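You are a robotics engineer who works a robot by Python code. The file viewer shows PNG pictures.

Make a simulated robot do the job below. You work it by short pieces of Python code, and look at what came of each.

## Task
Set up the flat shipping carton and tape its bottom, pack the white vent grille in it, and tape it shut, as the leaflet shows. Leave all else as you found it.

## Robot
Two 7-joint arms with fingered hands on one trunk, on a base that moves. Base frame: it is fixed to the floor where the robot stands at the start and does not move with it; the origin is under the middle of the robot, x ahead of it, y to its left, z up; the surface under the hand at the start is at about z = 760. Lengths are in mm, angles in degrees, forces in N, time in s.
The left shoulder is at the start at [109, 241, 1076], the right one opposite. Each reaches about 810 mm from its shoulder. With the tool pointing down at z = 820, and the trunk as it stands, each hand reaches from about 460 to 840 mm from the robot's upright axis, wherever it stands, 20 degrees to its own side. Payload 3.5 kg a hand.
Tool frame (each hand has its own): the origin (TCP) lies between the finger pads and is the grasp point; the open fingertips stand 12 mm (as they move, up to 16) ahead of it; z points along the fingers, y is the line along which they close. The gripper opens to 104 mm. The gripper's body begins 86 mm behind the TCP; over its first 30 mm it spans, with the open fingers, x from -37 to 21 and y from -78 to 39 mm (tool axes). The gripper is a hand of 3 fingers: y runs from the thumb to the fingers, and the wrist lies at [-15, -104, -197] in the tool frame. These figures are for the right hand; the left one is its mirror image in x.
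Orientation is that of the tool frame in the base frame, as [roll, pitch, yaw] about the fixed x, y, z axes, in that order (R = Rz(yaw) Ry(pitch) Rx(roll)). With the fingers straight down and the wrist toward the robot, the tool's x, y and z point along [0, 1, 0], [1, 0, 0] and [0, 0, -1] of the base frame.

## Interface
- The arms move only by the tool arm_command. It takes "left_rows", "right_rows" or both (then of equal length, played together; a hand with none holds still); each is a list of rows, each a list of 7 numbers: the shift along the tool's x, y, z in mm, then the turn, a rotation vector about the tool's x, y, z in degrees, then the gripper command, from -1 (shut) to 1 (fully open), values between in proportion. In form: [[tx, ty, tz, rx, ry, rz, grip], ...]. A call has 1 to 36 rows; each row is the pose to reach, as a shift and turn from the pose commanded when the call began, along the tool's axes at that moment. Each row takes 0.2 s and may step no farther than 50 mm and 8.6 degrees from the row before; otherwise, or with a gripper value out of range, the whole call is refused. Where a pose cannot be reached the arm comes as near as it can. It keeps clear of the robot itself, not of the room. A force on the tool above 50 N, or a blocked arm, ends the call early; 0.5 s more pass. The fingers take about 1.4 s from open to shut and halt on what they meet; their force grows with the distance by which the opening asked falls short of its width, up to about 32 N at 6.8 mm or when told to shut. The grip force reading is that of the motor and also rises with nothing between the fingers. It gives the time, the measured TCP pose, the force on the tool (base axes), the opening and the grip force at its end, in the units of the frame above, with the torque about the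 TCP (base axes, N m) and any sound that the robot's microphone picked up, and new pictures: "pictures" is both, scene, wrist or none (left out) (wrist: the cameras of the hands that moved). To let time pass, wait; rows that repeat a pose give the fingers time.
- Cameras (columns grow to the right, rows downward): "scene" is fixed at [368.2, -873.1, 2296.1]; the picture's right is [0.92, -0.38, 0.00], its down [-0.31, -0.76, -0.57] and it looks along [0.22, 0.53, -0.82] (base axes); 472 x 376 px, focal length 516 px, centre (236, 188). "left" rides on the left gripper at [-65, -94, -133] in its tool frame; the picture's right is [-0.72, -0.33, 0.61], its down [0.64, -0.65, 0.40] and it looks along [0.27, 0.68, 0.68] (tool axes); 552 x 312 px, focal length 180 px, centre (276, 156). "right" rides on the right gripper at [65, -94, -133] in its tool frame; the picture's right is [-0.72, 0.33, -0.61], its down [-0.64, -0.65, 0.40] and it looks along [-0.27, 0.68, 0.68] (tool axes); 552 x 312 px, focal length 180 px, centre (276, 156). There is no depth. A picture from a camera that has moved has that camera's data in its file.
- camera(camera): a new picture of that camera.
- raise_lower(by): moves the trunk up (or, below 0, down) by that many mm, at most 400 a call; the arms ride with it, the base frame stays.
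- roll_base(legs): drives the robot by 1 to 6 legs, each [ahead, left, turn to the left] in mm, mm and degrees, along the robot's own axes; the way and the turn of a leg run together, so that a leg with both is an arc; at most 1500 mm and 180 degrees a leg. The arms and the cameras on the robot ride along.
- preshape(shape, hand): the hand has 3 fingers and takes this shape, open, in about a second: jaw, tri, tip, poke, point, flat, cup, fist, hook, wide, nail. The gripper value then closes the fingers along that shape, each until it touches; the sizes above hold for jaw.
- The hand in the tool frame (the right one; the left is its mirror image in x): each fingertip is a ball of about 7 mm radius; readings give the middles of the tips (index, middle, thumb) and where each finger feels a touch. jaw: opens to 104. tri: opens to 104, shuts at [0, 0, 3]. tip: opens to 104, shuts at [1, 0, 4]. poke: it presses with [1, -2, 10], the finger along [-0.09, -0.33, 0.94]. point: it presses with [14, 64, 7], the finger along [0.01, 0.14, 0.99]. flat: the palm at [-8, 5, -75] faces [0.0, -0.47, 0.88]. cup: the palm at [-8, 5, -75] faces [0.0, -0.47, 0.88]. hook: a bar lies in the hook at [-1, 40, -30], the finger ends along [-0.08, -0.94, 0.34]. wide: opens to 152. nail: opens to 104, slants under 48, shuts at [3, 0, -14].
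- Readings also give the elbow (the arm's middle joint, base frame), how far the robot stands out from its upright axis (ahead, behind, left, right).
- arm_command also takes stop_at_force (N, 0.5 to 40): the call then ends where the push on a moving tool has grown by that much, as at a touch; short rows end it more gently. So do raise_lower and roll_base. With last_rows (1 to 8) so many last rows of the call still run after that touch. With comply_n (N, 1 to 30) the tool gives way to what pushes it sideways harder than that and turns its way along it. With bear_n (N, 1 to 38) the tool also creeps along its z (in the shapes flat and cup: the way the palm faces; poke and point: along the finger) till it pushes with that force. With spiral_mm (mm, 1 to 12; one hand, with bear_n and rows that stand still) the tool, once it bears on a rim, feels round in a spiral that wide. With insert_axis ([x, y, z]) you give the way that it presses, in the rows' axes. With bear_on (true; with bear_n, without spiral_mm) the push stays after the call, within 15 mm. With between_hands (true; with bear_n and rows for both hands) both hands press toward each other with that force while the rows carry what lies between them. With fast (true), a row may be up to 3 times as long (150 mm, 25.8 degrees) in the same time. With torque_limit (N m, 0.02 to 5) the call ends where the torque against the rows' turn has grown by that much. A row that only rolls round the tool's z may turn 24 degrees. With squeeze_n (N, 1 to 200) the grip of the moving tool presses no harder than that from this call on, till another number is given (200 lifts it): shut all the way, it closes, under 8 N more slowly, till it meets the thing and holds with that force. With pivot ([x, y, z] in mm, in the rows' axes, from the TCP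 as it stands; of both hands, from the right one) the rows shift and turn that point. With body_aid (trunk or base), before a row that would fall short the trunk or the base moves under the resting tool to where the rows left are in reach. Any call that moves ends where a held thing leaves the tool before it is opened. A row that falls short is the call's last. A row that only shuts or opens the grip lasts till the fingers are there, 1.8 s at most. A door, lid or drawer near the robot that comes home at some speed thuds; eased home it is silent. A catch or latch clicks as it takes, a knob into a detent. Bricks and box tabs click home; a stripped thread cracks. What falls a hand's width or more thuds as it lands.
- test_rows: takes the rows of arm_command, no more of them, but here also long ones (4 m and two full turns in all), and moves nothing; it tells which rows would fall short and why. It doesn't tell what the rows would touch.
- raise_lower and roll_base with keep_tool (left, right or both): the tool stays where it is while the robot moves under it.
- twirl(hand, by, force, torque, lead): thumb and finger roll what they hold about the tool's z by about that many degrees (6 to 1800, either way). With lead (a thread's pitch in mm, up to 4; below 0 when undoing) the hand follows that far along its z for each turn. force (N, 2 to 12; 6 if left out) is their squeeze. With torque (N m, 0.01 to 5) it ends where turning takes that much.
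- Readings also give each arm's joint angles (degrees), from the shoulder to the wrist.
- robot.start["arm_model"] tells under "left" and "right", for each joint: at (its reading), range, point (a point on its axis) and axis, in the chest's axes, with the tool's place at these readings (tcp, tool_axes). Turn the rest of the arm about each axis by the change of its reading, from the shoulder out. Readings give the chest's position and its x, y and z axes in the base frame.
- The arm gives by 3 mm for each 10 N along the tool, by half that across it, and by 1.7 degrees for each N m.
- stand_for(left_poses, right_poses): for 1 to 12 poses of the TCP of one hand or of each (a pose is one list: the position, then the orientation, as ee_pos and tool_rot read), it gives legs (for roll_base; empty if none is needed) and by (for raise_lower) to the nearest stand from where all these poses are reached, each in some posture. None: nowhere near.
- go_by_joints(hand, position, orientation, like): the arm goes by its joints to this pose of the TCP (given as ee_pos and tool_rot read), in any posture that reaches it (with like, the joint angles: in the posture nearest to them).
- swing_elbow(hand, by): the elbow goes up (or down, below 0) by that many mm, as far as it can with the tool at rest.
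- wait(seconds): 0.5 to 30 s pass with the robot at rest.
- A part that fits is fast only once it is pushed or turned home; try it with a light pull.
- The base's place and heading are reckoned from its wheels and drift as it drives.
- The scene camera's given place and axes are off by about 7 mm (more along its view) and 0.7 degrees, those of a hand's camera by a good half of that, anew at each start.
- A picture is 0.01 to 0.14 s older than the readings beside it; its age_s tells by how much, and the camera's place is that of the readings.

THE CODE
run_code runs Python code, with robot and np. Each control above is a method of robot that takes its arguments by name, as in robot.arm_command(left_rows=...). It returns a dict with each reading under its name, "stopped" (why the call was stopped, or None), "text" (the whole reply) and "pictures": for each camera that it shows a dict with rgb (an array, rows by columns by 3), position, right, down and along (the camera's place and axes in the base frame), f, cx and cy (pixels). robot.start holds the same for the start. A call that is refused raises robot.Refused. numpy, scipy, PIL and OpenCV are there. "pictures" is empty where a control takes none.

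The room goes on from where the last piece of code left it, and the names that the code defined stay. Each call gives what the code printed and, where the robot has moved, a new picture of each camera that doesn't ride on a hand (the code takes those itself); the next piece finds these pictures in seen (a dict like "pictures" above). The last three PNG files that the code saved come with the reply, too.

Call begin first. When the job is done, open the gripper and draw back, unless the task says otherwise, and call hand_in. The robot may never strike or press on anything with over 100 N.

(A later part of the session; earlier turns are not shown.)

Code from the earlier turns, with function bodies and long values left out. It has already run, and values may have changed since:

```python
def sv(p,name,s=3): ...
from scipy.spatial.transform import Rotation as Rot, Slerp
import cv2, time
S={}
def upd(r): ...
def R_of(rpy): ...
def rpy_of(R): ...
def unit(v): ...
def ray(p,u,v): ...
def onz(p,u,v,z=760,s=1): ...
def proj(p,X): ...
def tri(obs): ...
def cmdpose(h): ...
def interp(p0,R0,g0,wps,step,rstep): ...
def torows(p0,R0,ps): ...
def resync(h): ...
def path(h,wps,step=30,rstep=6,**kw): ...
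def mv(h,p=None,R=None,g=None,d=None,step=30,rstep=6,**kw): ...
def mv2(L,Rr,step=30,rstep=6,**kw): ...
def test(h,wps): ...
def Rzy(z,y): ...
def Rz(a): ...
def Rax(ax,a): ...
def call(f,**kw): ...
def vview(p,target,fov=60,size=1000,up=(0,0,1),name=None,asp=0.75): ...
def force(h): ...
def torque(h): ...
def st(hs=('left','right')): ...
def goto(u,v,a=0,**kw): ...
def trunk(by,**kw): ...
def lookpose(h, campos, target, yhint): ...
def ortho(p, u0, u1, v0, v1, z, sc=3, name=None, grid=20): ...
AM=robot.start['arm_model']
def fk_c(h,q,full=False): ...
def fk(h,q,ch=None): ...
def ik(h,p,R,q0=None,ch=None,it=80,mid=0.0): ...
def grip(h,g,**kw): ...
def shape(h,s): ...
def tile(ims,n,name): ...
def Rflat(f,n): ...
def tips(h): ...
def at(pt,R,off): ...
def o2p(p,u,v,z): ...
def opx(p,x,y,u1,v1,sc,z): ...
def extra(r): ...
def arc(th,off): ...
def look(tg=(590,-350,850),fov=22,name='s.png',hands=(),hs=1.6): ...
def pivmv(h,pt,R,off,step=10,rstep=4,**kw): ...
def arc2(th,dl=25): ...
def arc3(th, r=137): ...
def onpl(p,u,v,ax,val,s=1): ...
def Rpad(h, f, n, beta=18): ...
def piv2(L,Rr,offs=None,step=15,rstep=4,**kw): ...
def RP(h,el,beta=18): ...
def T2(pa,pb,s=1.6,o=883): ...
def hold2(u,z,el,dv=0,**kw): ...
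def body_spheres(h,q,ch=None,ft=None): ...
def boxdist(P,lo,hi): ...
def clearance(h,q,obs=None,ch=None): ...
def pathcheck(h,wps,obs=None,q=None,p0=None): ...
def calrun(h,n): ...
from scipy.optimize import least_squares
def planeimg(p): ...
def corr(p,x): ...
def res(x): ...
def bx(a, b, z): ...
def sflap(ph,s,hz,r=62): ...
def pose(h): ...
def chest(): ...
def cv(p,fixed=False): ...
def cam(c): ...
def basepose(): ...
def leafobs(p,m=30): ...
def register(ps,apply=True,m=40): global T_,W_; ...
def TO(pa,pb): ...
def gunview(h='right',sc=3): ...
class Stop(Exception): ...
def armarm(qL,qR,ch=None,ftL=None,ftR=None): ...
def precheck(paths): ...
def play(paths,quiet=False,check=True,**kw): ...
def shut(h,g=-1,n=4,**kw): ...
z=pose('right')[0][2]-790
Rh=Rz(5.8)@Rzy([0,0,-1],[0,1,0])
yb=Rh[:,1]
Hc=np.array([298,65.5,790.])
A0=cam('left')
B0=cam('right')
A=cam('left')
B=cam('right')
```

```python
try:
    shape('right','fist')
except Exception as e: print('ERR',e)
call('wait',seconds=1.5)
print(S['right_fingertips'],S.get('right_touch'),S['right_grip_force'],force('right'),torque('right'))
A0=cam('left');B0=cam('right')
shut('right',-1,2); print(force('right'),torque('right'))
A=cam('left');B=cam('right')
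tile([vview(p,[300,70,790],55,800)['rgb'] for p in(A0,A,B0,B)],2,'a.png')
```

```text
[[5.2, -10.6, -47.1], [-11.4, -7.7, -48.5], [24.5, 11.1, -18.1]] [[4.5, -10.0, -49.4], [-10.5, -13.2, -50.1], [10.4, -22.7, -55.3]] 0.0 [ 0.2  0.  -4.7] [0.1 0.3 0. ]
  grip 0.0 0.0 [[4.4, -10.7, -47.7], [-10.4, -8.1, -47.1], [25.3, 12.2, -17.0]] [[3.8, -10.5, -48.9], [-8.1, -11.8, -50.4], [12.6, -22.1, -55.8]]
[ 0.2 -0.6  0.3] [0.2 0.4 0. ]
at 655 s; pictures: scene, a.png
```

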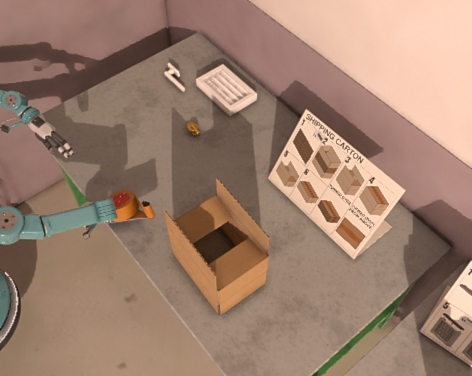

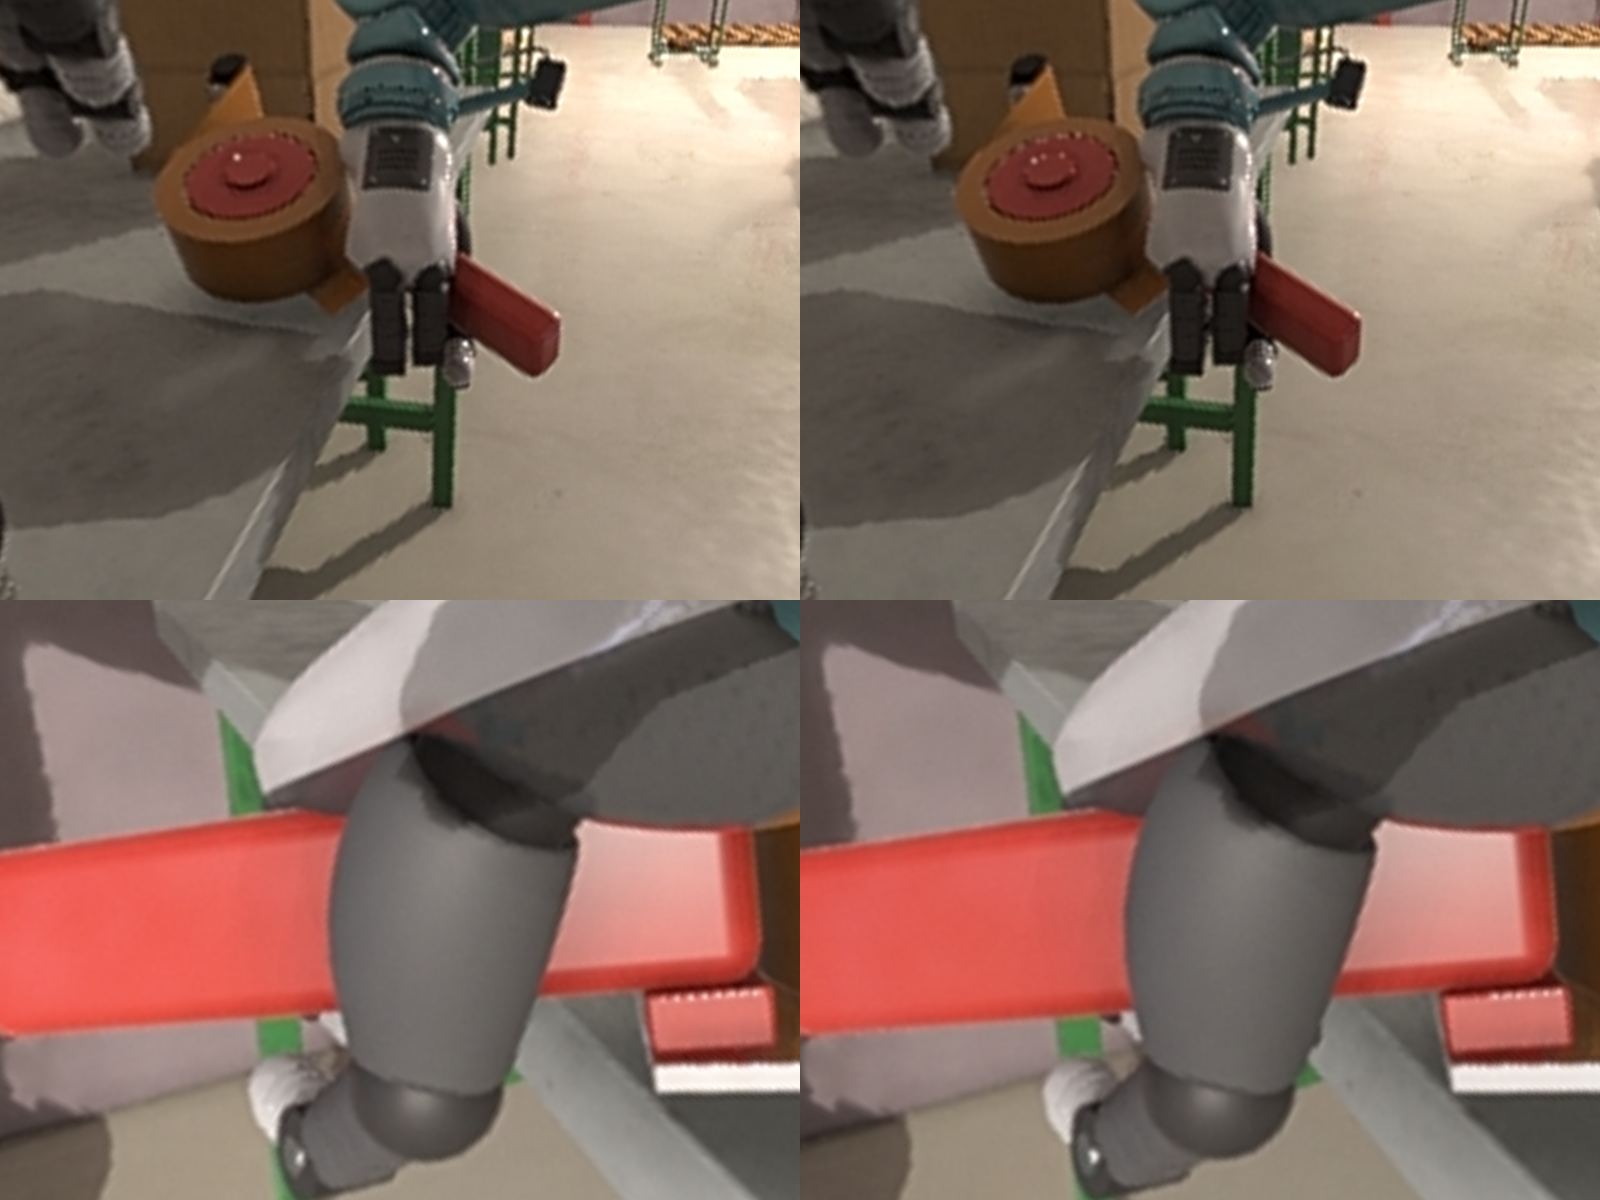

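```python
mv('left',[330,330,950],pose('left')[1],quiet=True)
mv('right',d=[0,0,60],step=6)
goto(-100,400,0); st()
call('wait',seconds=1); print(S['right_fingertips'],S.get('right_touch'),force('right'),torque('right'))
A=cam('left');B=cam('right');C=cam('scene')
pr=pose('right')[0]
tile([vview(p,pr+[60,-20,60],f,800)['rgb'] for p,f in((A,60),(B,100),(C,16))],2,'a.png')
```

```text
right p [297.   59.2 792.1] z [0.0, 0.0, -1.0] y [-0.1, 0.99, 0.0] F [ 0.2 -0.6 -4.1] T [0.2, 0.35, -0.01] w 0.0 gf 0.0 j [ 81  35 -61  38 104 -90 -98]
base [-94.7 401.4   0.1]
  left p [535.4 350.  947.9] z [0.13, -0.49, -0.86] y [0.23, -0.83, 0.5] F [ 0.7 -0.2  0.2] T [-0.02, -0.0, 0.01] w 94.4 gf 0.0 j [ 99  22 -90  70 138 -33 -57]
  right p [502.7  78.7 791.1] z [0.0, -0.0, -1.0] y [-0.1, 0.99, -0.0] F [-0.2 -0.3 -3.3] T [0.18, 0.37, 0.0] w 0.0 gf 0.2 j [ 81  35 -61  38 104 -90 -98]
[[4.4, -12.2, -48.3], [-10.4, -8.1, -47.1], [25.2, 12.9, -18.6]] [[4.4, -10.0, -50.0], [-8.0, -12.1, -49.9], [10.9, -21.9, -56.3]] [-0.  -0.4 -3.7] [0.2 0.4 0. ]
at 665 s; pictures: scene, a.png
```

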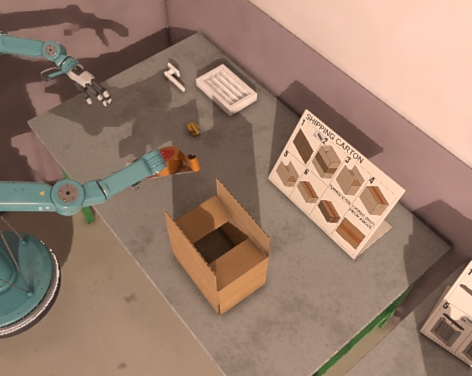

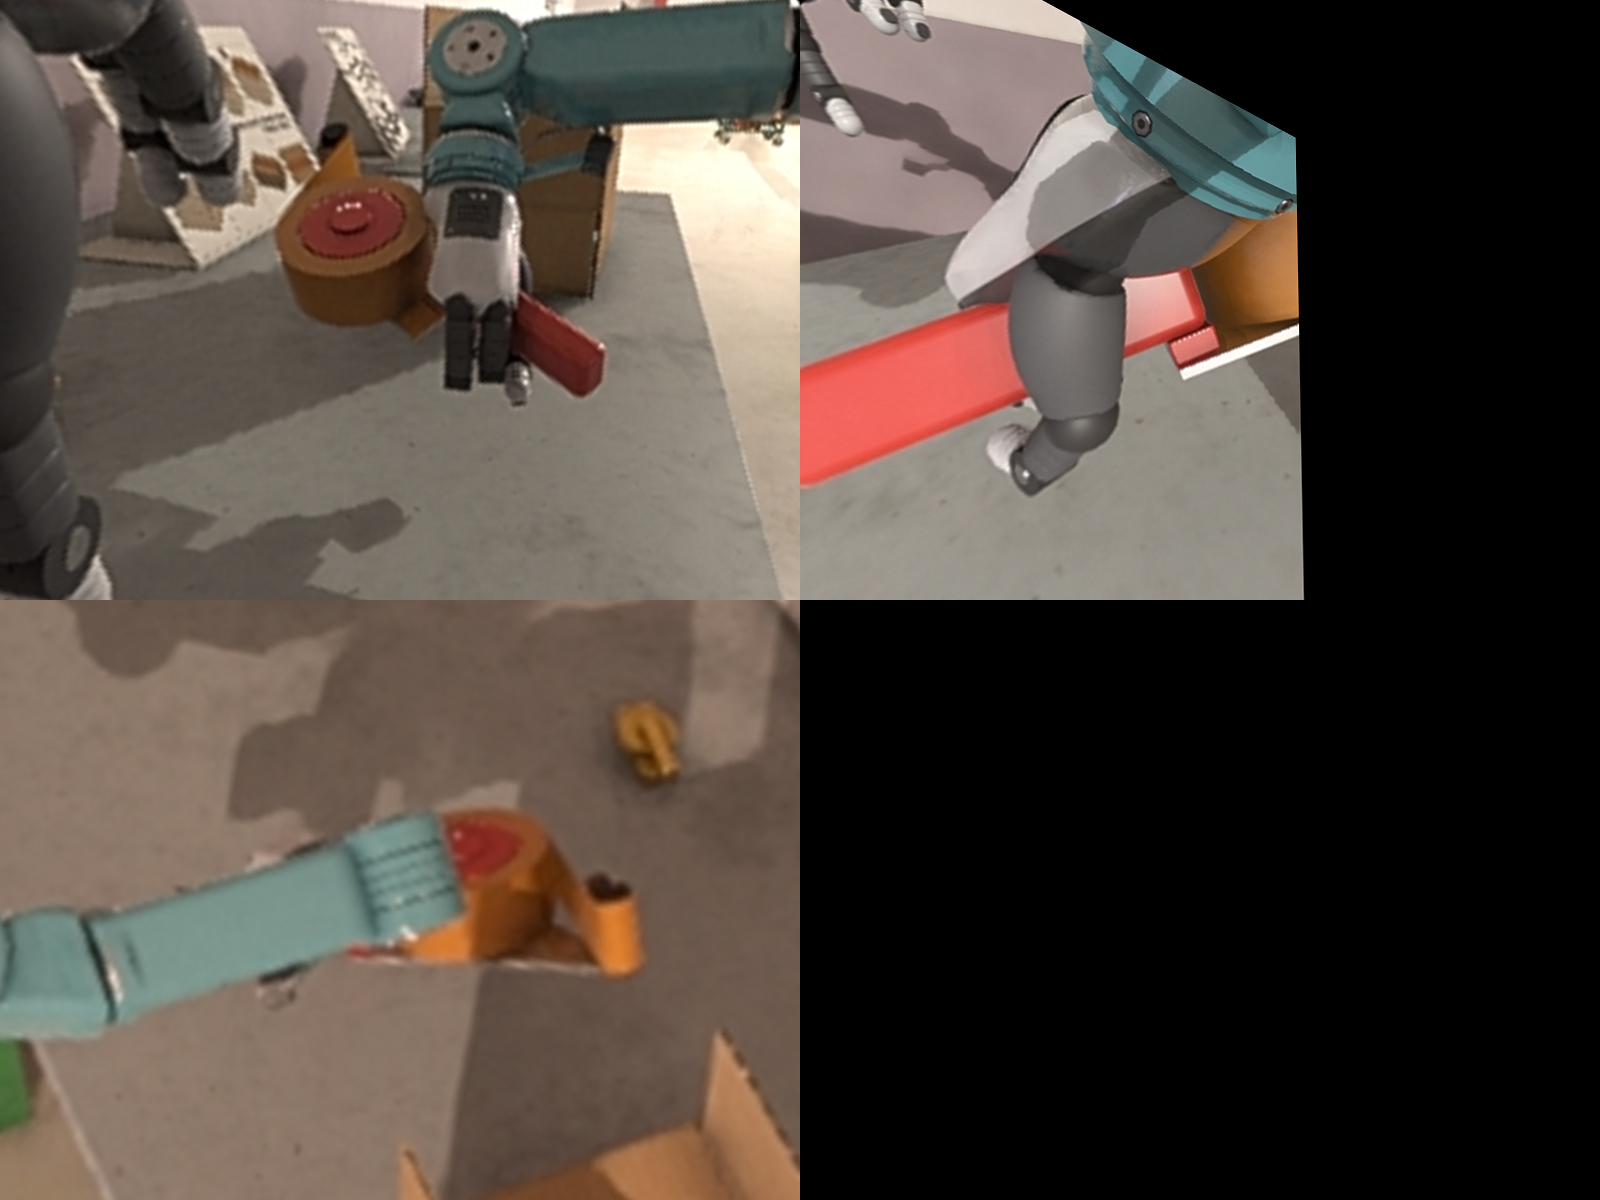

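```python
GP=dict(knob=[-105.2,61.1,28.5],roller=[0,0,24.],rollerb=[0,0,-24.],rear=[-295.5,34,0.],plate=[-180.8,75,-27.],blade=[-12.5,25.6,24.],hub=[-105.2,61.1,24.5])
def gunwire():
    L=[]; t=np.linspace(0,2*np.pi,33)
    for c0,r,zs in(([-105.2,61.1],53.5,(24,-24)),([-105.2,61.1],37.5,(24.5,)),([-105.2,61.1],14.5,(28.5,)),([0,0],11.8,(24,-24))):
        for z in zs: L.append(np.stack([c0[0]+r*np.cos(t),c0[1]+r*np.sin(t),0*t+z],1))
    for a in(-165,-295.5): L.append(np.array([[a,23,-14],[a,45,-14],[a,45,14],[a,23,14],[a,23,-14.]]))
    for b in(23,45):
        for c in(-14,14): L.append(np.array([[-165,b,c],[-295.5,b,c]]))
    L.append(np.array([[-20,16,24],[-12.5,25.6,24],[-12.5,25.6,-24],[-20,16,-24.]]))
    return L
def drawgun(q,O,Rg,im=None,col=(0,255,0)):
    im=q['rgb'].copy() if im is None else im
    for l in gunwire(): cv2.polylines(im,[np.round(proj(q,O+l@Rg.T)*8).astype(np.int32)],False,col,1,cv2.LINE_AA,3)
    return im
def fitgun(obsl,O0,R0):
    def rs(x):
        R=Rot.from_rotvec(x[3:]).as_matrix()@R0
        return np.concatenate([(proj(q,O0+x[:3]+R@np.array(GP[k] if isinstance(k,str) else k))-np.array(px))/q['f']*300 for q,k,px in obsl])
    s=least_squares(rs,np.zeros(6),x_scale=[1,1,1,.01,.01,.01]); print('fit res',np.round(s.fun,1))
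    return O0+s.x[:3],Rot.from_rotvec(s.x[3:]).as_matrix()@R0
qa,qb,qc=[vview(p,pr+[60,-20,60],f,800) for p,f in((A,60),(B,100),(C,16))]
O,Rg=fitgun([(qa,'knob',(349,221)),(qa,'roller',(334,131)),(qa,'rear',(596,372)),(qa,'plate',(416,338)),(qc,'roller',(608,286)),(qc,'rollerb',(622,360))],pr+[180,-100,100],Rz(-25))
p,R=pose('right'); print(O,R.T@(O-p)); np.set_printoptions(precision=2); print((R.T@Rg).T); np.set_printoptions(precision=1)
tile([drawgun(q,O,Rg) for q in(qa,qb,qc)],2,'a.png')
```

```text
fit res [-0.7 -0.8  0.1 -0.1  0.1  0.1  0.6  0.7  0.7  0.6 -0.   0.2]
[651.1 -64.5 924.3] [-133.8 -158.2 -132.3]
[[-0.75 -0.62 -0.21]
 [-0.65  0.64  0.41]
 [-0.12  0.45 -0.89]]
at 665 s; pictures: a.png
```

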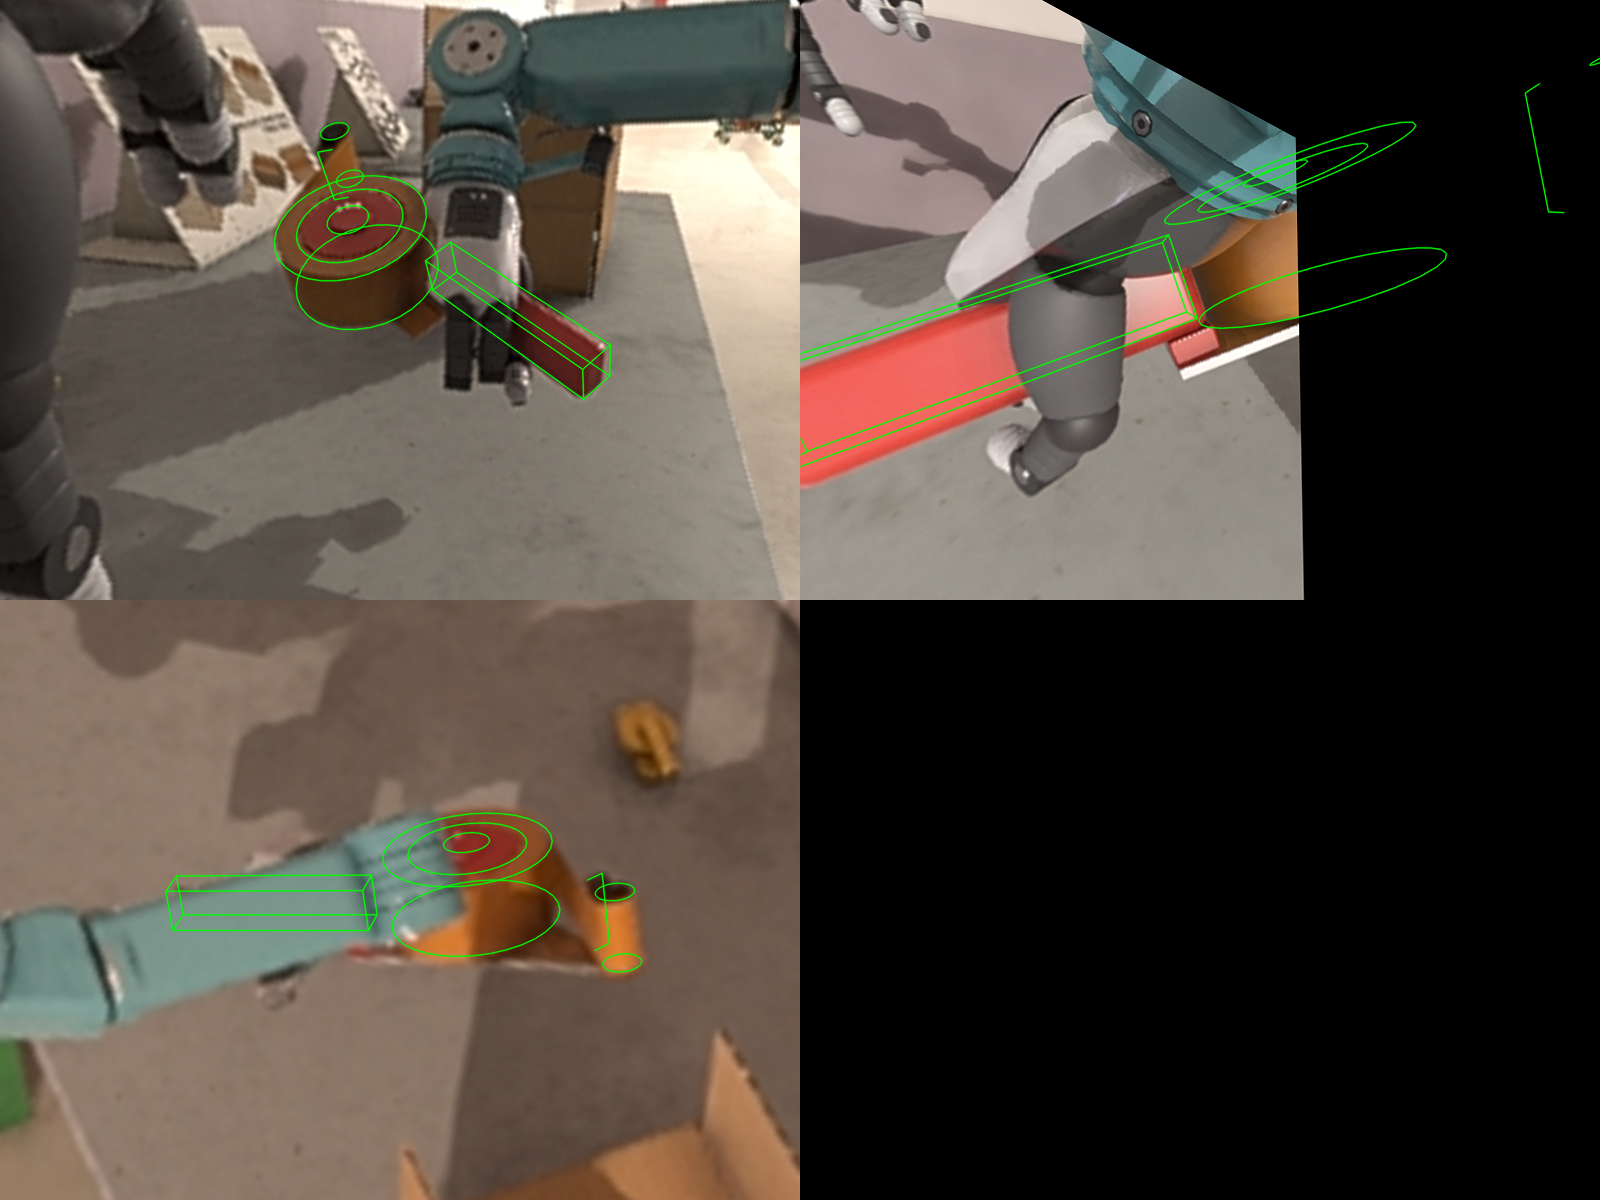

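```python
print(Rg.T, O+Rg@np.array([-280,34,0]), O+Rg@np.array([-105,61,0]))
grip('left',-1)
def pushtest(gp,dirg,Rp,fmax=8,dmax=24):
    P=O+Rg@np.array(gp,float); d=Rg@unit(dirg)
    off=np.array([0,0,4.])
    pivmv('left',P-d*60,Rp,off,step=20,quiet=True,check=False)
    pivmv('left',P-d*18,Rp,off,step=8,quiet=True,check=False)
    T0=torque('right'); F0=force('right'); im=[cam('right')['rgb']]
    for s in range(-15,dmax,3):
        pivmv('left',P+d*s,Rp,off,step=4,quiet=True,check=False); call('wait',seconds=0.5)
        f=force('left'); M=torque('right')-T0-np.cross(O+Rg@np.array([-215,34,0])-pose('right')[0],force('right')-F0)/1000
        print(s,f,round(float(-f@d),1),'M',[round(float(x),2) for x in Rg.T@M],np.array(S['right_fingertips']).ravel())
        if -f@d>fmax: break
    im.append(cam('right')['rgb'])
    pivmv('left',P-d*60,Rp,off,step=6,quiet=True,check=False)
    im.append(cam('right')['rgb'])
    return [np.asarray(i).astype(np.uint8) for i in im]
Rp=Rz(-85)@Rzy([0.7,0,-0.7],[1,0,1])
P=O+Rg@np.array([-105,115,0.]); print(P,pathcheck('left',[(P+[0,60,0],Rp),(P,Rp)]))
q=ik('left',P,Rp)[0]; print(armarm(q,S['right_joint angles']))
P=O+Rg@np.array([-283,45,0.]); print(P,pathcheck('left',[(P+[0,60,0],Rp),(P,Rp)]))
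q=ik('left',P,Rp)[0]; print(armarm(q,S['right_joint angles']))
```

```text
[[ 0.8 -0.5  0.2]
 [ 0.6  0.7 -0.4]
 [ 0.1  0.5  0.9]] [443.2 110.9 849.8] [601.   35.3 876.5]
[632.2  73.3 854.2] (167.4, {'table': 40, 'box': 395, 'leaf': 491, 'gun': 137}, array([ 71.3, -16.8, -44.1,  21.3, 115.9, -42.4, -94.5]))
(73.37409562371269, 'fing', 'fing')
[447.1 120.2 844.6] (0.0, {'table': 68, 'box': 319, 'leaf': 501, 'gun': 94}, array([ 72.6, -16.7, -71.2,  34.9, 140.3, -34.9, -94.2]))
(17.25951819930524, 'fing', 'fing')
at 671 s; pictures: scene
```

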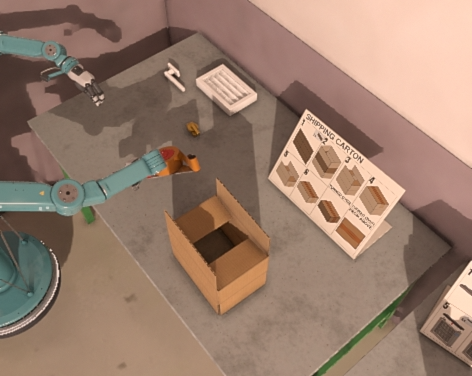

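```python
p,R=pose('right'); GO=R.T@(O-p); GR=R.T@Rg
def gunpose(h='right'):
    p,R=pose(h); return p+R@GO,R@GR
mv('left',[540,440,950],pose('left')[1],quiet=True)
mv('right',[470,270,790],step=12)
O,Rg=gunpose()
for gp in([-105,115,0],[-283,45,0]):
    P=O+Rg@np.array(gp,float); q,e1,e2=ik('left',P,Rp); print(P,e1,armarm(q,S['right_joint angles']))
ims=pushtest([-105,114.5,0],[0,-1,0],Rp,fmax=10)
ims+=pushtest([-283,45,0],[0,-1,0],Rp,fmax=12)
tile(ims,3,'a.png')
```

```text
right p [471.  270.  790.4] z [0.0, -0.0, -1.0] y [-0.1, 0.99, -0.0] F [-0.5 -0.2 -4.8] T [0.17, 0.35, 0.01] w 0.0 gf 0.0 j [ 75  30 -64  71  97 -75 -65]
[601.  264.3 853.4] 60.04446034470505 (24.48827897723301, 'fing', 'palm')
[415.9 311.3 843.8] 4.905798196881512e-05 (20.08476044537835, 'fing', 'fing')
   >> left hand out of reach, approached as far as the arm can: row 6 (row 6: the arm is stretched; short by 4.0 mm and 0.0 degrees)
   >> left hand out of reach, approached as far as the arm can: row 1 (row 1: the arm is stretched; short by 7.0 mm and 0.0 degrees)
   >> left hand out of reach, approached as far as the arm can: row 2 (row 2: the arm is stretched; short by 5.0 mm and 0.0 degrees)
-15 [ 0.2 -0.4 -0.5] 0.1 M [0.09, 0.07, 0.01] [  5.4 -11.8 -48.  -10.4  -8.1 -47.1  24.5  11.7 -17.4]
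   >> left hand out of reach, approached as far as the arm can: row 2 (row 2: the arm is stretched; short by 5.0 mm and 0.0 degrees)
-12 [-0.4 -0.5 -0.4] -0.4 M [-0.04, 0.05, -0.01] [  4.4 -11.9 -47.9 -10.4  -8.1 -47.1  24.4  12.  -15.8]
   >> left hand out of reach, approached as far as the arm can: row 2 (row 2: the arm is stretched; short by 5.0 mm and 0.0 degrees)
-9 [ 0.4 -0.7  0.8] -0.6 M [-0.01, 0.05, 0.01] [  4.2 -12.2 -48.4 -10.4  -8.1 -47.1  24.8  12.5 -17.4]
   >> left hand out of reach, approached as far as the arm can: row 2 (row 2: the arm is stretched; short by 5.0 mm and 0.0 degrees)
-6 [ 0.8 -0.1  0.5] 0.2 M [-0.01, 0.07, -0.02] [  4.4 -11.8 -48.1 -10.4  -8.1 -47.1  25.7  11.5 -16.2]
   >> left hand out of reach, approached as far as the arm can: row 2 (row 2: the arm is stretched; short by 5.0 mm and 0.0 degrees)
-3 [0.1 0.7 0.1] 0.5 M [0.02, 0.04, 0.01] [  4.  -11.9 -47.9 -10.4  -8.1 -47.1  25.7  11.5 -16.2]
   >> left hand out of reach, approached as far as the arm can: row 2 (row 2: the arm is stretched; short by 4.0 mm and 0.0 degrees)
0 [ 0.1 -0.7 -0.2] -0.3 M [0.01, 0.1, 0.05] [  5.4 -12.2 -47.9 -10.4  -8.1 -47.1  25.7  11.5 -16.2]
   >> left hand out of reach, approached as far as the arm can: row 2 (row 2: the arm is stretched; short by 6.0 mm and 0.0 degrees)
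3 [-0.4 -0.6 -0.1] -0.6 M [0.04, -0.0, -0.02] [  3.4 -12.2 -47.8 -10.4  -8.1 -47.1  25.7  11.5 -16.2]
   >> left hand out of reach, approached as far as the arm can: row 2 (row 2: the arm is stretched; short by 5.0 mm and 0.0 degrees)
6 [ 0.  -0.6 -0.2] -0.3 M [-0.06, 0.05, 0.01] [  4.2 -13.  -47.7 -10.4  -8.1 -47.1  25.7  11.5 -16.2]
   >> left hand out of reach, approached as far as the arm can: row 1 (row 1: the arm is stretched; short by 3.0 mm and 0.0 degrees)
9 [ 0.5  0.2 -0.3] 0.5 M [0.02, 0.07, 0.04] [  4.7 -12.3 -48.6 -10.4  -8.1 -47.1  25.7  11.5 -16.2]
   >> left hand out of reach, approached as far as the arm can: row 2 (row 2: the arm is stretched; short by 5.0 mm and 0.0 degrees)
12 [0.2 0.4 1.5] -0.2 M [0.02, 0.06, -0.0] [  4.7 -12.3 -48.6 -10.4  -8.1 -47.1  25.7  11.5 -16.2]
   >> left hand out of reach, approached as far as the arm can: row 2 (row 2: the arm is stretched; short by 5.0 mm and 0.0 degrees)
15 [-0.2 -0.7 -0.1] -0.5 M [0.0, 0.04, -0.0] [  4.4 -11.8 -47.7 -10.4  -8.1 -47.1  25.7  11.5 -16.2]
   >> left hand out of reach, approached as far as the arm can: row 2 (row 2: the arm is stretched; short by 5.0 mm and 0.0 degrees)
18 [ 0.8  1.  -0.8] 1.5 M [0.04, 0.08, 0.04] [  5.2 -11.5 -48.1 -10.4  -8.1 -47.1  24.9  11.8 -17.1]
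   >> left hand out of reach, approached as far as the arm can: row 2 (row 2: the arm is stretched; short by 5.0 mm and 0.0 degrees)
21 [ 0.2 -0.3  0.3] -0.2 M [-0.06, 0.05, 0.03] [  4.1 -11.5 -48.8 -10.4  -8.1 -47.1  24.9  11.8 -17.1]
   >> left hand out of reach, approached as far as the arm can: row 1 (row 1: the arm is stretched; short by 6.0 mm and 0.0 degrees)
-15 [1.2 0.1 0.7] 0.4 M [0.01, -0.02, 0.03] [  3.6 -12.1 -47.9 -10.4  -8.1 -47.1  25.1  12.2 -17.2]
-12 [ 1.2  0.5 -1.4] 1.6 M [-0.05, -0.06, 0.24] [  4.9 -11.6 -48.3 -10.4  -8.1 -47.1  25.   12.1 -17.4]
-9 [ 2.9  2.9 -0.8] 4.1 M [-0.01, -0.09, 0.36] [  3.8 -11.1 -47.9 -10.3  -8.1 -48.   25.   12.1 -17.4]
-6 [ 2.2  4.  -1.7] 4.7 M [-0.03, -0.05, 0.43] [  5.3 -12.  -48.2  -8.9  -6.9 -46.9  25.   12.1 -17.4]
-3 [ 4.6  4.6 -2.8] 7.1 M [-0.0, -0.08, 0.54] [  4.  -12.  -48.2 -10.4  -7.2 -46.1  25.   12.1 -17.4]
0 [ 4.7  6.8 -3. ] 8.7 M [0.03, -0.05, 0.67] [  4.  -12.  -48.2 -10.4  -7.2 -46.1  23.9  11.8 -16.3]
3 [ 7.1  8.1 -2.9] 11.0 M [0.1, -0.12, 0.72] [  4.  -12.  -48.2 -10.4  -7.2 -46.1  23.5  11.7 -16.9]
6 [ 7.   7.9 -3.9] 11.2 M [-0.01, -0.1, 0.82] [  5.1 -11.6 -47.9 -10.4  -7.2 -46.1  23.5  11.7 -16.9]
9 [ 7.3  9.4 -5.9] 13.2 M [0.03, -0.07, 0.87] [  4.6 -12.6 -49.  -10.1  -6.1 -47.1  23.2  11.2 -16.2]
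at 713 s; pictures: scene, a.png
```

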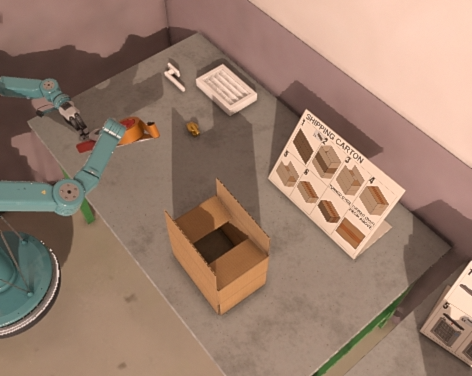

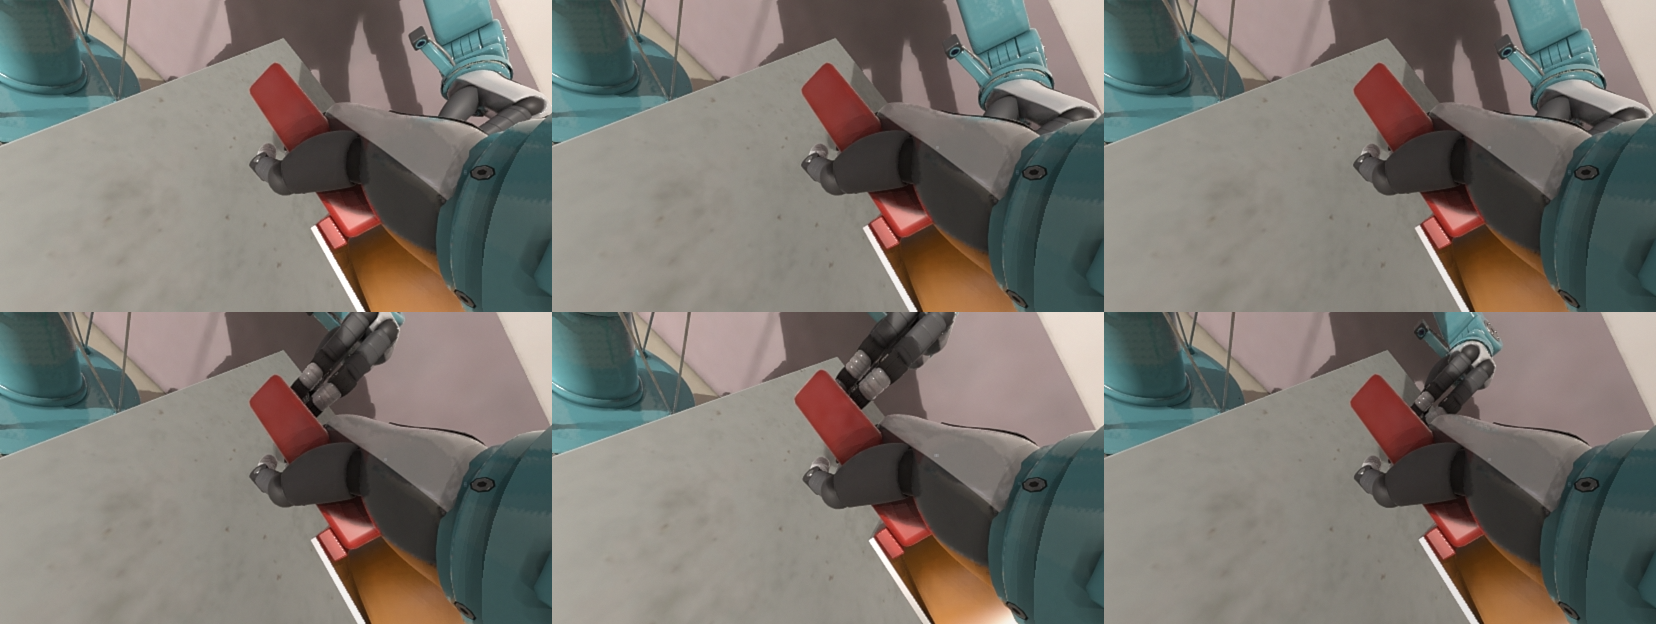

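```python
def rodb(a,th):
    K=np.array([[0,-a[2],a[1]],[a[2],0,-a[0]],[-a[1],a[0],0]])
    return np.eye(3)+np.sin(th)[:,None,None]*K+(1-np.cos(th))[:,None,None]*(K@K)
def fkb(h,q):
    m=AM[h]; N=len(q); R=np.tile(np.eye(3),(N,1,1)); t=np.zeros((N,3)); pts=np.zeros((N,7,3)); ax=np.zeros((N,7,3))
    for i in range(7):
        a=unit(m['axis'][i]); p=np.array(m['point'][i]); pts[:,i]=R@p+t; ax[:,i]=R@a
        Ri=rodb(a,np.radians(q[:,i]-m['at'][i])); t=np.einsum('nij,nj->ni',R,p-Ri@p)+t; R=R@Ri
    return R@np.array(m['tcp'])+t,R@np.array(m['tool_axes']).T,pts,ax
def ikb(h,pt,Rt,q,it=40,mid=0.3):
    rg=np.array(AM[h]['range']); lo=rg[:,0]+3;hi=rg[:,1]-3; qm=rg.mean(1); hw=(rg[:,1]-rg[:,0])/2; q=q.copy()
    for k in range(it):
        T,RR,pts,ax=fkb(h,q)
        e=np.concatenate([(pt-T)/300,Rot.from_matrix(Rt@RR.transpose(0,2,1)).as_rotvec()],1)
        J=np.concatenate([np.cross(ax,T[:,None]-pts)/300,ax],2).transpose(0,2,1)
        x=(q-qm)/hw; w=np.clip(1.02-x**8,0.05,1); Jw=J*w[:,None,:]
        P=Jw.transpose(0,2,1)@np.linalg.inv(Jw@J.transpose(0,2,1)+2e-3*np.eye(6))
        dq=np.einsum('nij,nj->ni',P,e)
        if k<it-6:
            g=-mid*x**7; dq+=g-np.einsum('nij,nj->ni',P,np.einsum('nij,nj->ni',J,g))
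        dq=np.degrees(dq); m=np.abs(dq).max(1,keepdims=True); q=np.clip(q+dq*np.minimum(1,20/np.maximum(m,1e-9)),lo,hi)
    T,RR,pts,ax=fkb(h,q)
    err=np.linalg.norm(pt-T,axis=1)+3*np.degrees(np.linalg.norm(Rot.from_matrix(Rt@RR.transpose(0,2,1)).as_rotvec(),axis=1))
    return q,err,np.minimum(q-rg[:,0],rg[:,1]-q).min(1),pts
hh=unit([0.75,0.62,0.21]); e2=unit(np.array([-0.12,0.45,-0.89])-hh*(np.array([-0.12,0.45,-0.89])@hh)); e1=np.cross(hh,e2); HC=np.array([5,-3,-73.])
def gripT(h,var,ag=-212):
    M=np.diag([1,1,1.]) if h=='right' else np.diag([-1,1,1.]); a=M@hh; n=M@e2
    if var=='top': c=n;b=np.cross(c,a)
    if var=='below': c=-n;b=np.cross(c,a)
    if var=='+b': b=n;c=np.cross(a,b)
    if var=='-b': b=-n;c=np.cross(a,b)
    Rg=np.stack([a,b,c],1); return M@HC-Rg@np.array([ag,34,0]),Rg
def gunR(m,gam):
    g=np.radians(gam); up=np.array([0,0,1.]); a=-(up*np.cos(g)+m*np.sin(g)); b=-m*np.cos(g)+up*np.sin(g); return np.stack([a,b,np.cross(a,b)],1)
KEY=[(-145,896,-30),(-145,951,-30),(-120,963,5),(20,963,10),(133,963,50),(145,945,70),(145,890,75),(160,890,30)]
def chestat(z):
    pit=max(14.4-0.07*(z-1080),0); return np.array([max(90-0.36*(z-1080),15),0,z]),Rax([0,1,0],pit)
t0=time.time()
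cand=np.array([(x,y,z) for x in(400,480,560,640,720) for y in(-300,-200,-100,0,100,200,300) for z in(1100,1250,1400)],float)
CH=[chestat(z) for z in cand[:,2]]; CC=np.array([c[0] for c in CH]); CR=np.array([c[1] for c in CH])
RES={}
seed=np.array([70,40,-30,90,60,-60,40.])
for h in('right','left'):
  for var in('top','below','+b','-b'):
    go,gr=gripT(h,var)
    for ma in range(0,360,45):
        m=Rz(ma)@np.array([1,0,0.]); best=np.full(len(cand),-99.); 
        for sd in (seed,np.array([50,30,0,80,0,0,0.]),np.array([70,40,-30,90,90,-40,-90.])):
            q=np.tile(sd,(len(cand),1)); marg=np.full(len(cand),99.)
            for k,(s,z,g) in enumerate(KEY):
                Rt=gunR(m,g)@gr.T; pw=np.c_[cand[:,:2],np.full(len(cand),z)]+m*s-Rt@go
                q,err,mg,pts=ikb(h,np.einsum('nji,nj->ni',CR,pw-CC),CR.transpose(0,2,1)@Rt,q,it=30 if k==0 else 16)
                marg=np.minimum(marg,np.where(err<4,mg,-err/10))
            best=np.maximum(best,marg)
        RES[(h,var,ma)]=best; i=best.argmax()
        if best[i]>3: print(h,var,ma,'best',round(best[i]),cand[i],'n>8:',int((best>8).sum()))
print(time.time()-t0)
```

```text
right top 90 best 8 [ 400. -300. 1250.] n>8: 0
right below 270 best 8 [ 480. -200. 1100.] n>8: 1
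right +b 270 best 7 [ 480. -300. 1100.] n>8: 0
right -b 135 best 6 [ 480. -100. 1250.] n>8: 0
left top 90 best 8 [ 480.  200. 1100.] n>8: 1
left below 270 best 8 [ 400.  300. 1250.] n>8: 0
left +b 90 best 7 [ 480.  300. 1100.] n>8: 0
left -b 225 best 6 [ 480.  100. 1250.] n>8: 0
56.029017210006714
at 713 s; pictures: none, as the robot has not moved
```

```python
def gripT(h,var,typ='ham',ag=-212):
    M=np.diag([1,1,1.]) if h=='right' else np.diag([-1,1,1.]); a=M@hh*(1 if typ=='ham' else -1); n=M@e2
    if var=='top': c=n;b=np.cross(c,a)
    if var=='below': c=-n;b=np.cross(c,a)
    if var=='+b': b=n;c=np.cross(a,b)
    if var=='-b': b=-n;c=np.cross(a,b)
    Rg=np.stack([a,b,c],1); return M@HC-Rg@np.array([ag,34,0]),Rg
HS=np.array([[-12,-80,-165,40],[-6,-42,-132,35],[0,-5,-100,30],[65,-100,-143,24],[0,25,-60,22],[5,-28,-60,18]],float)
HJ=np.array([[0,30,-25,14],[0,-28,-25,12]],float)
GS=np.array([[0,0,0,27],[-50,25,0,30],[-105,61,0,58],[-180,34,0,20],[-230,34,0,20],[-285,34,0,20]],float)
def sphb(h,pw,Rt,ptsw,jaw=False):
    H=np.vstack([HS,HJ]) if jaw else HS
    L=H[:,:3]*([1,1,1] if h=='right' else [-1,1,1]); P=[pw[:,None]+(L@Rt.T)[None]]; r=list(H[:,3])
    for i,j,n,rr in((1,3,4,52),(3,5,6,48)):
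        t=np.linspace(0,1,n)[None,:,None]; P.append(ptsw[:,i,None]*(1-t)+ptsw[:,j,None]*t); r+=[rr]*n
    return np.concatenate(P,1),np.array(r)
def boxd(P,c,m,top):
    X=P-c[:,None]; n=np.array([-m[1],m[0],0]); d=np.stack([np.abs(X@m)-133,np.abs(X@n)-92,P[...,2]-top],-1)
    return np.linalg.norm(np.maximum(d,0),axis=-1)+np.minimum(d.max(-1),0)
cand=np.array([(x,y,z) for x in(420,490,560,630,700) for y in(-300,-200,-100,0,100,200,300) for z in(1080,1200,1320)],float)
CH=[chestat(z) for z in cand[:,2]]; CC=np.array([c[0] for c in CH]); CR=np.array([c[1] for c in CH]); NB=len(cand); BC=np.c_[cand[:,:2],np.zeros(NB)]
SEEDS=[np.array([70,40,-30,90,60,-60,40.]),np.array([50,30,0,80,0,0,0.]),np.array([70,40,-30,90,90,-40,-90.])]
def solve(h,pw,Rt,q,it):
    q,err,mg,pts=ikb(h,np.einsum('nji,nj->ni',CR,pw-CC),CR.transpose(0,2,1)@Rt,q,it=it)
    return q,np.where(err<4,mg,-err/10),CC[:,None]+np.einsum('nij,nkj->nki',CR,pts)
KEY=[(-145,896,-30),(-145,951,-30),(-120,963,0),(20,963,5),(133,963,20),(145,945,55),(145,890,75),(160,890,30)]
def holdopts(h,m,s):
    out=[]; n=np.array([-m[1],m[0],0])
    for ys in(1,-1):
        for lean in(0,30,55):
            Rt=Rzy(np.array([0,0,-1.])-np.sign(s)*m*np.tan(np.radians(lean)),ys*n); pw=BC+m*s+[0,0,961]
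            q,mg,pts=solve(h,pw,Rt,np.tile(SEEDS[0],(NB,1)),30); P,r=sphb(h,pw,Rt,pts,True)
            if mg.max()>5: out.append((ys,lean,mg,P,r))
    return out
t0=time.time(); OUT=[]
for ma in range(0,360,45):
  m=Rz(ma)@np.array([1,0,0.])
  for h,o in(('right','left'),('left','right')):
    HO=[holdopts(o,m,105),holdopts(o,m,-100)]
    for typ in('ham','ice'):
      for var in('top','below','+b','-b'):
        go,gr=gripT(h,var,typ); bestp=None
        for sd in SEEDS[:1]+SEEDS[2:]:
            q=np.tile(sd,(NB,1)); K=[]
            for k,(s,z,g) in enumerate(KEY):
                Rg_=gunR(m,g); Rt=Rg_@gr.T; Ow=BC+[0,0,z]+m*s; pw=Ow-Rt@go
                q,mg,pts=solve(h,pw,Rt,q,26 if k==0 else 13); P,r=sphb(h,pw,Rt,pts)
                cl=(boxd(P,BC,m,951)-r).min(1)
                P=np.concatenate([P,Ow[:,None]+(GS[:,:3]@Rg_.T)[None]],1); r=np.r_[r,GS[:,3]]
                hs=np.r_[0:6,16:22]; ch=(np.linalg.norm(P[:,hs,:2]-CC[:,None,:2],axis=2)-r[hs]-140).min(1)
                K.append((np.minimum(np.minimum(mg,cl/2),ch/2),P,r))
            sc=[]
            for ph,ks in((0,K[:4]),(1,K[3:])):
                base=np.min([k[0] for k in ks],0); b=np.full(NB,-99.); arg=np.zeros((NB,2))
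                for ys,lean,mg,P2,r2 in HO[ph]:
                    d=np.min([(np.linalg.norm(k[1][:,:,None]-P2[:,None],axis=3)-k[2][:,None]-r2[None]).min((1,2)) for k in ks],0)
                    v=np.minimum(np.minimum(base,mg),d/2); arg[v>b]=(ys,lean); b=np.maximum(b,v)
                sc.append((b,arg))
            OUT.append((h,typ,var,ma,sc))
            one=np.minimum(sc[0][0],sc[1][0]); i=one.argmax(); ia=sc[0][0].argmax(); ib=sc[1][0].argmax()
            if min(sc[0][0][ia],sc[1][0][ib])>7: print(h,typ,var,ma,'one',round(one[i]),cand[i],'| A',round(sc[0][0][ia]),cand[ia],sc[0][1][ia],'| B',round(sc[1][0][ib]),cand[ib],sc[1][1][ib])
print(time.time()-t0)
```

```text
92.81294870376587
at 713 s; pictures: none, as the robot has not moved
```

```python
L=sorted(OUT,key=lambda o:-min(o[4][0][0].max(),o[4][1][0].max()))
for h,typ,var,ma,sc in L[:24]:
    one=np.minimum(sc[0][0],sc[1][0]); i=one.argmax(); ia=sc[0][0].argmax(); ib=sc[1][0].argmax()
    print(h,typ,var,ma,'one',round(one[i]),cand[i],'| A',round(sc[0][0][ia]),cand[ia],sc[0][1][ia],'| B',round(sc[1][0][ib]),cand[ib],sc[1][1][ib])
```

```text
left ice top 0 one -18 [ 560.    0. 1200.] | A 5 [ 490. -200. 1200.] [1. 0.] | B 8 [ 420.  200. 1200.] [ 1. 55.]
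right ice below 0 one -18 [ 560.    0. 1200.] | A 5 [ 490.  200. 1200.] [-1.  0.] | B 8 [ 420. -200. 1200.] [-1. 55.]
right ice below 0 one -16 [ 490. -100. 1320.] | A 0 [ 420.  200. 1320.] [-1.  0.] | B 8 [ 420. -200. 1200.] [-1. 55.]
left ice top 0 one -16 [ 490.  100. 1320.] | A 0 [ 420. -200. 1320.] [1. 0.] | B 8 [ 420.  200. 1200.] [ 1. 55.]
right ice top 180 one -11 [ 420. -200. 1200.] | A 2 [ 420. -100. 1200.] [ 1. 55.] | B -2 [ 420.  200. 1200.] [ 1. 30.]
left ice below 180 one -11 [ 420.  200. 1200.] | A 2 [ 420.  100. 1200.] [-1. 55.] | B -2 [ 420. -200. 1200.] [-1. 30.]
left ham top 135 one -15 [ 420.  200. 1320.] | A -6 [ 420.  200. 1320.] [-1.  0.] | B -4 [ 560.  200. 1080.] [-1. 30.]
left ham top 135 one -11 [ 490.  200. 1320.] | A -6 [ 420.  200. 1320.] [-1.  0.] | B -4 [ 490.  200. 1320.] [-1. 30.]
right ham below 225 one -15 [ 420. -200. 1320.] | A -6 [ 420. -200. 1320.] [1. 0.] | B 7 [ 490.  100. 1320.] [ 1. 30.]
right ham below 225 one -11 [ 490. -200. 1320.] | A -6 [ 420. -200. 1320.] [1. 0.] | B -4 [ 490. -200. 1320.] [ 1. 30.]
left ice -b 0 one -15 [ 490. -100. 1080.] | A 5 [ 560. -100. 1080.] [1. 0.] | B -7 [ 420. -100. 1080.] [-1. 55.]
left ice -b 0 one -15 [ 490. -100. 1080.] | A 5 [ 560. -100. 1080.] [1. 0.] | B -7 [ 420. -100. 1080.] [-1. 55.]
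right ice -b 0 one -15 [ 490.  100. 1080.] | A 5 [ 560.  100. 1080.] [-1.  0.] | B -7 [ 420.  100. 1080.] [ 1. 55.]
right ice -b 0 one -15 [ 490.  100. 1080.] | A 5 [ 560.  100. 1080.] [-1.  0.] | B -7 [ 420.  100. 1080.] [ 1. 55.]
right ice -b 315 one -9 [ 420.  100. 1200.] | A -9 [ 420.  100. 1200.] [ 1. 30.] | B 17 [ 490.    0. 1080.] [-1. 30.]
right ice -b 315 one -9 [ 420.  100. 1200.] | A -9 [ 420.  100. 1200.] [ 1. 30.] | B 17 [ 490.    0. 1080.] [-1. 30.]
left ice -b 45 one -9 [ 420. -100. 1200.] | A -9 [ 420. -100. 1200.] [-1. 30.] | B 17 [ 490. -100. 1080.] [ 1. 30.]
left ice -b 45 one -9 [ 420. -100. 1200.] | A -9 [ 420. -100. 1200.] [-1. 30.] | B 17 [ 490. -100. 1080.] [ 1. 30.]
left ham top 45 one -14 [ 490.  100. 1080.] | A -9 [ 490.  100. 1080.] [1. 0.] | B -4 [ 420. -100. 1080.] [ 1. 30.]
right ham below 315 one -14 [ 490. -100. 1080.] | A -9 [ 490. -100. 1080.] [-1.  0.] | B -4 [ 420.  100. 1080.] [-1. 30.]
right ice top 180 one -9 [ 420. -200. 1320.] | A 3 [ 420. -100. 1200.] [ 1. 55.] | B -9 [ 420. -200. 1320.] [1. 0.]
right ice +b 180 one -12 [ 420. -200. 1200.] | A -8 [ 420.  100. 1080.] [1. 0.] | B -9 [ 420. -200. 1200.] [1. 0.]
left ice below 180 one -9 [ 420.  200. 1320.] | A 3 [ 420.  100. 1200.] [-1. 55.] | B -9 [ 420.  200. 1320.] [-1.  0.]
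left ice +b 180 one -12 [ 420.  200. 1200.] | A -8 [ 420. -100. 1080.] [1. 0.] | B -9 [ 420.  200. 1200.] [-1.  0.]
at 713 s; pictures: none, as the robot has not moved
```

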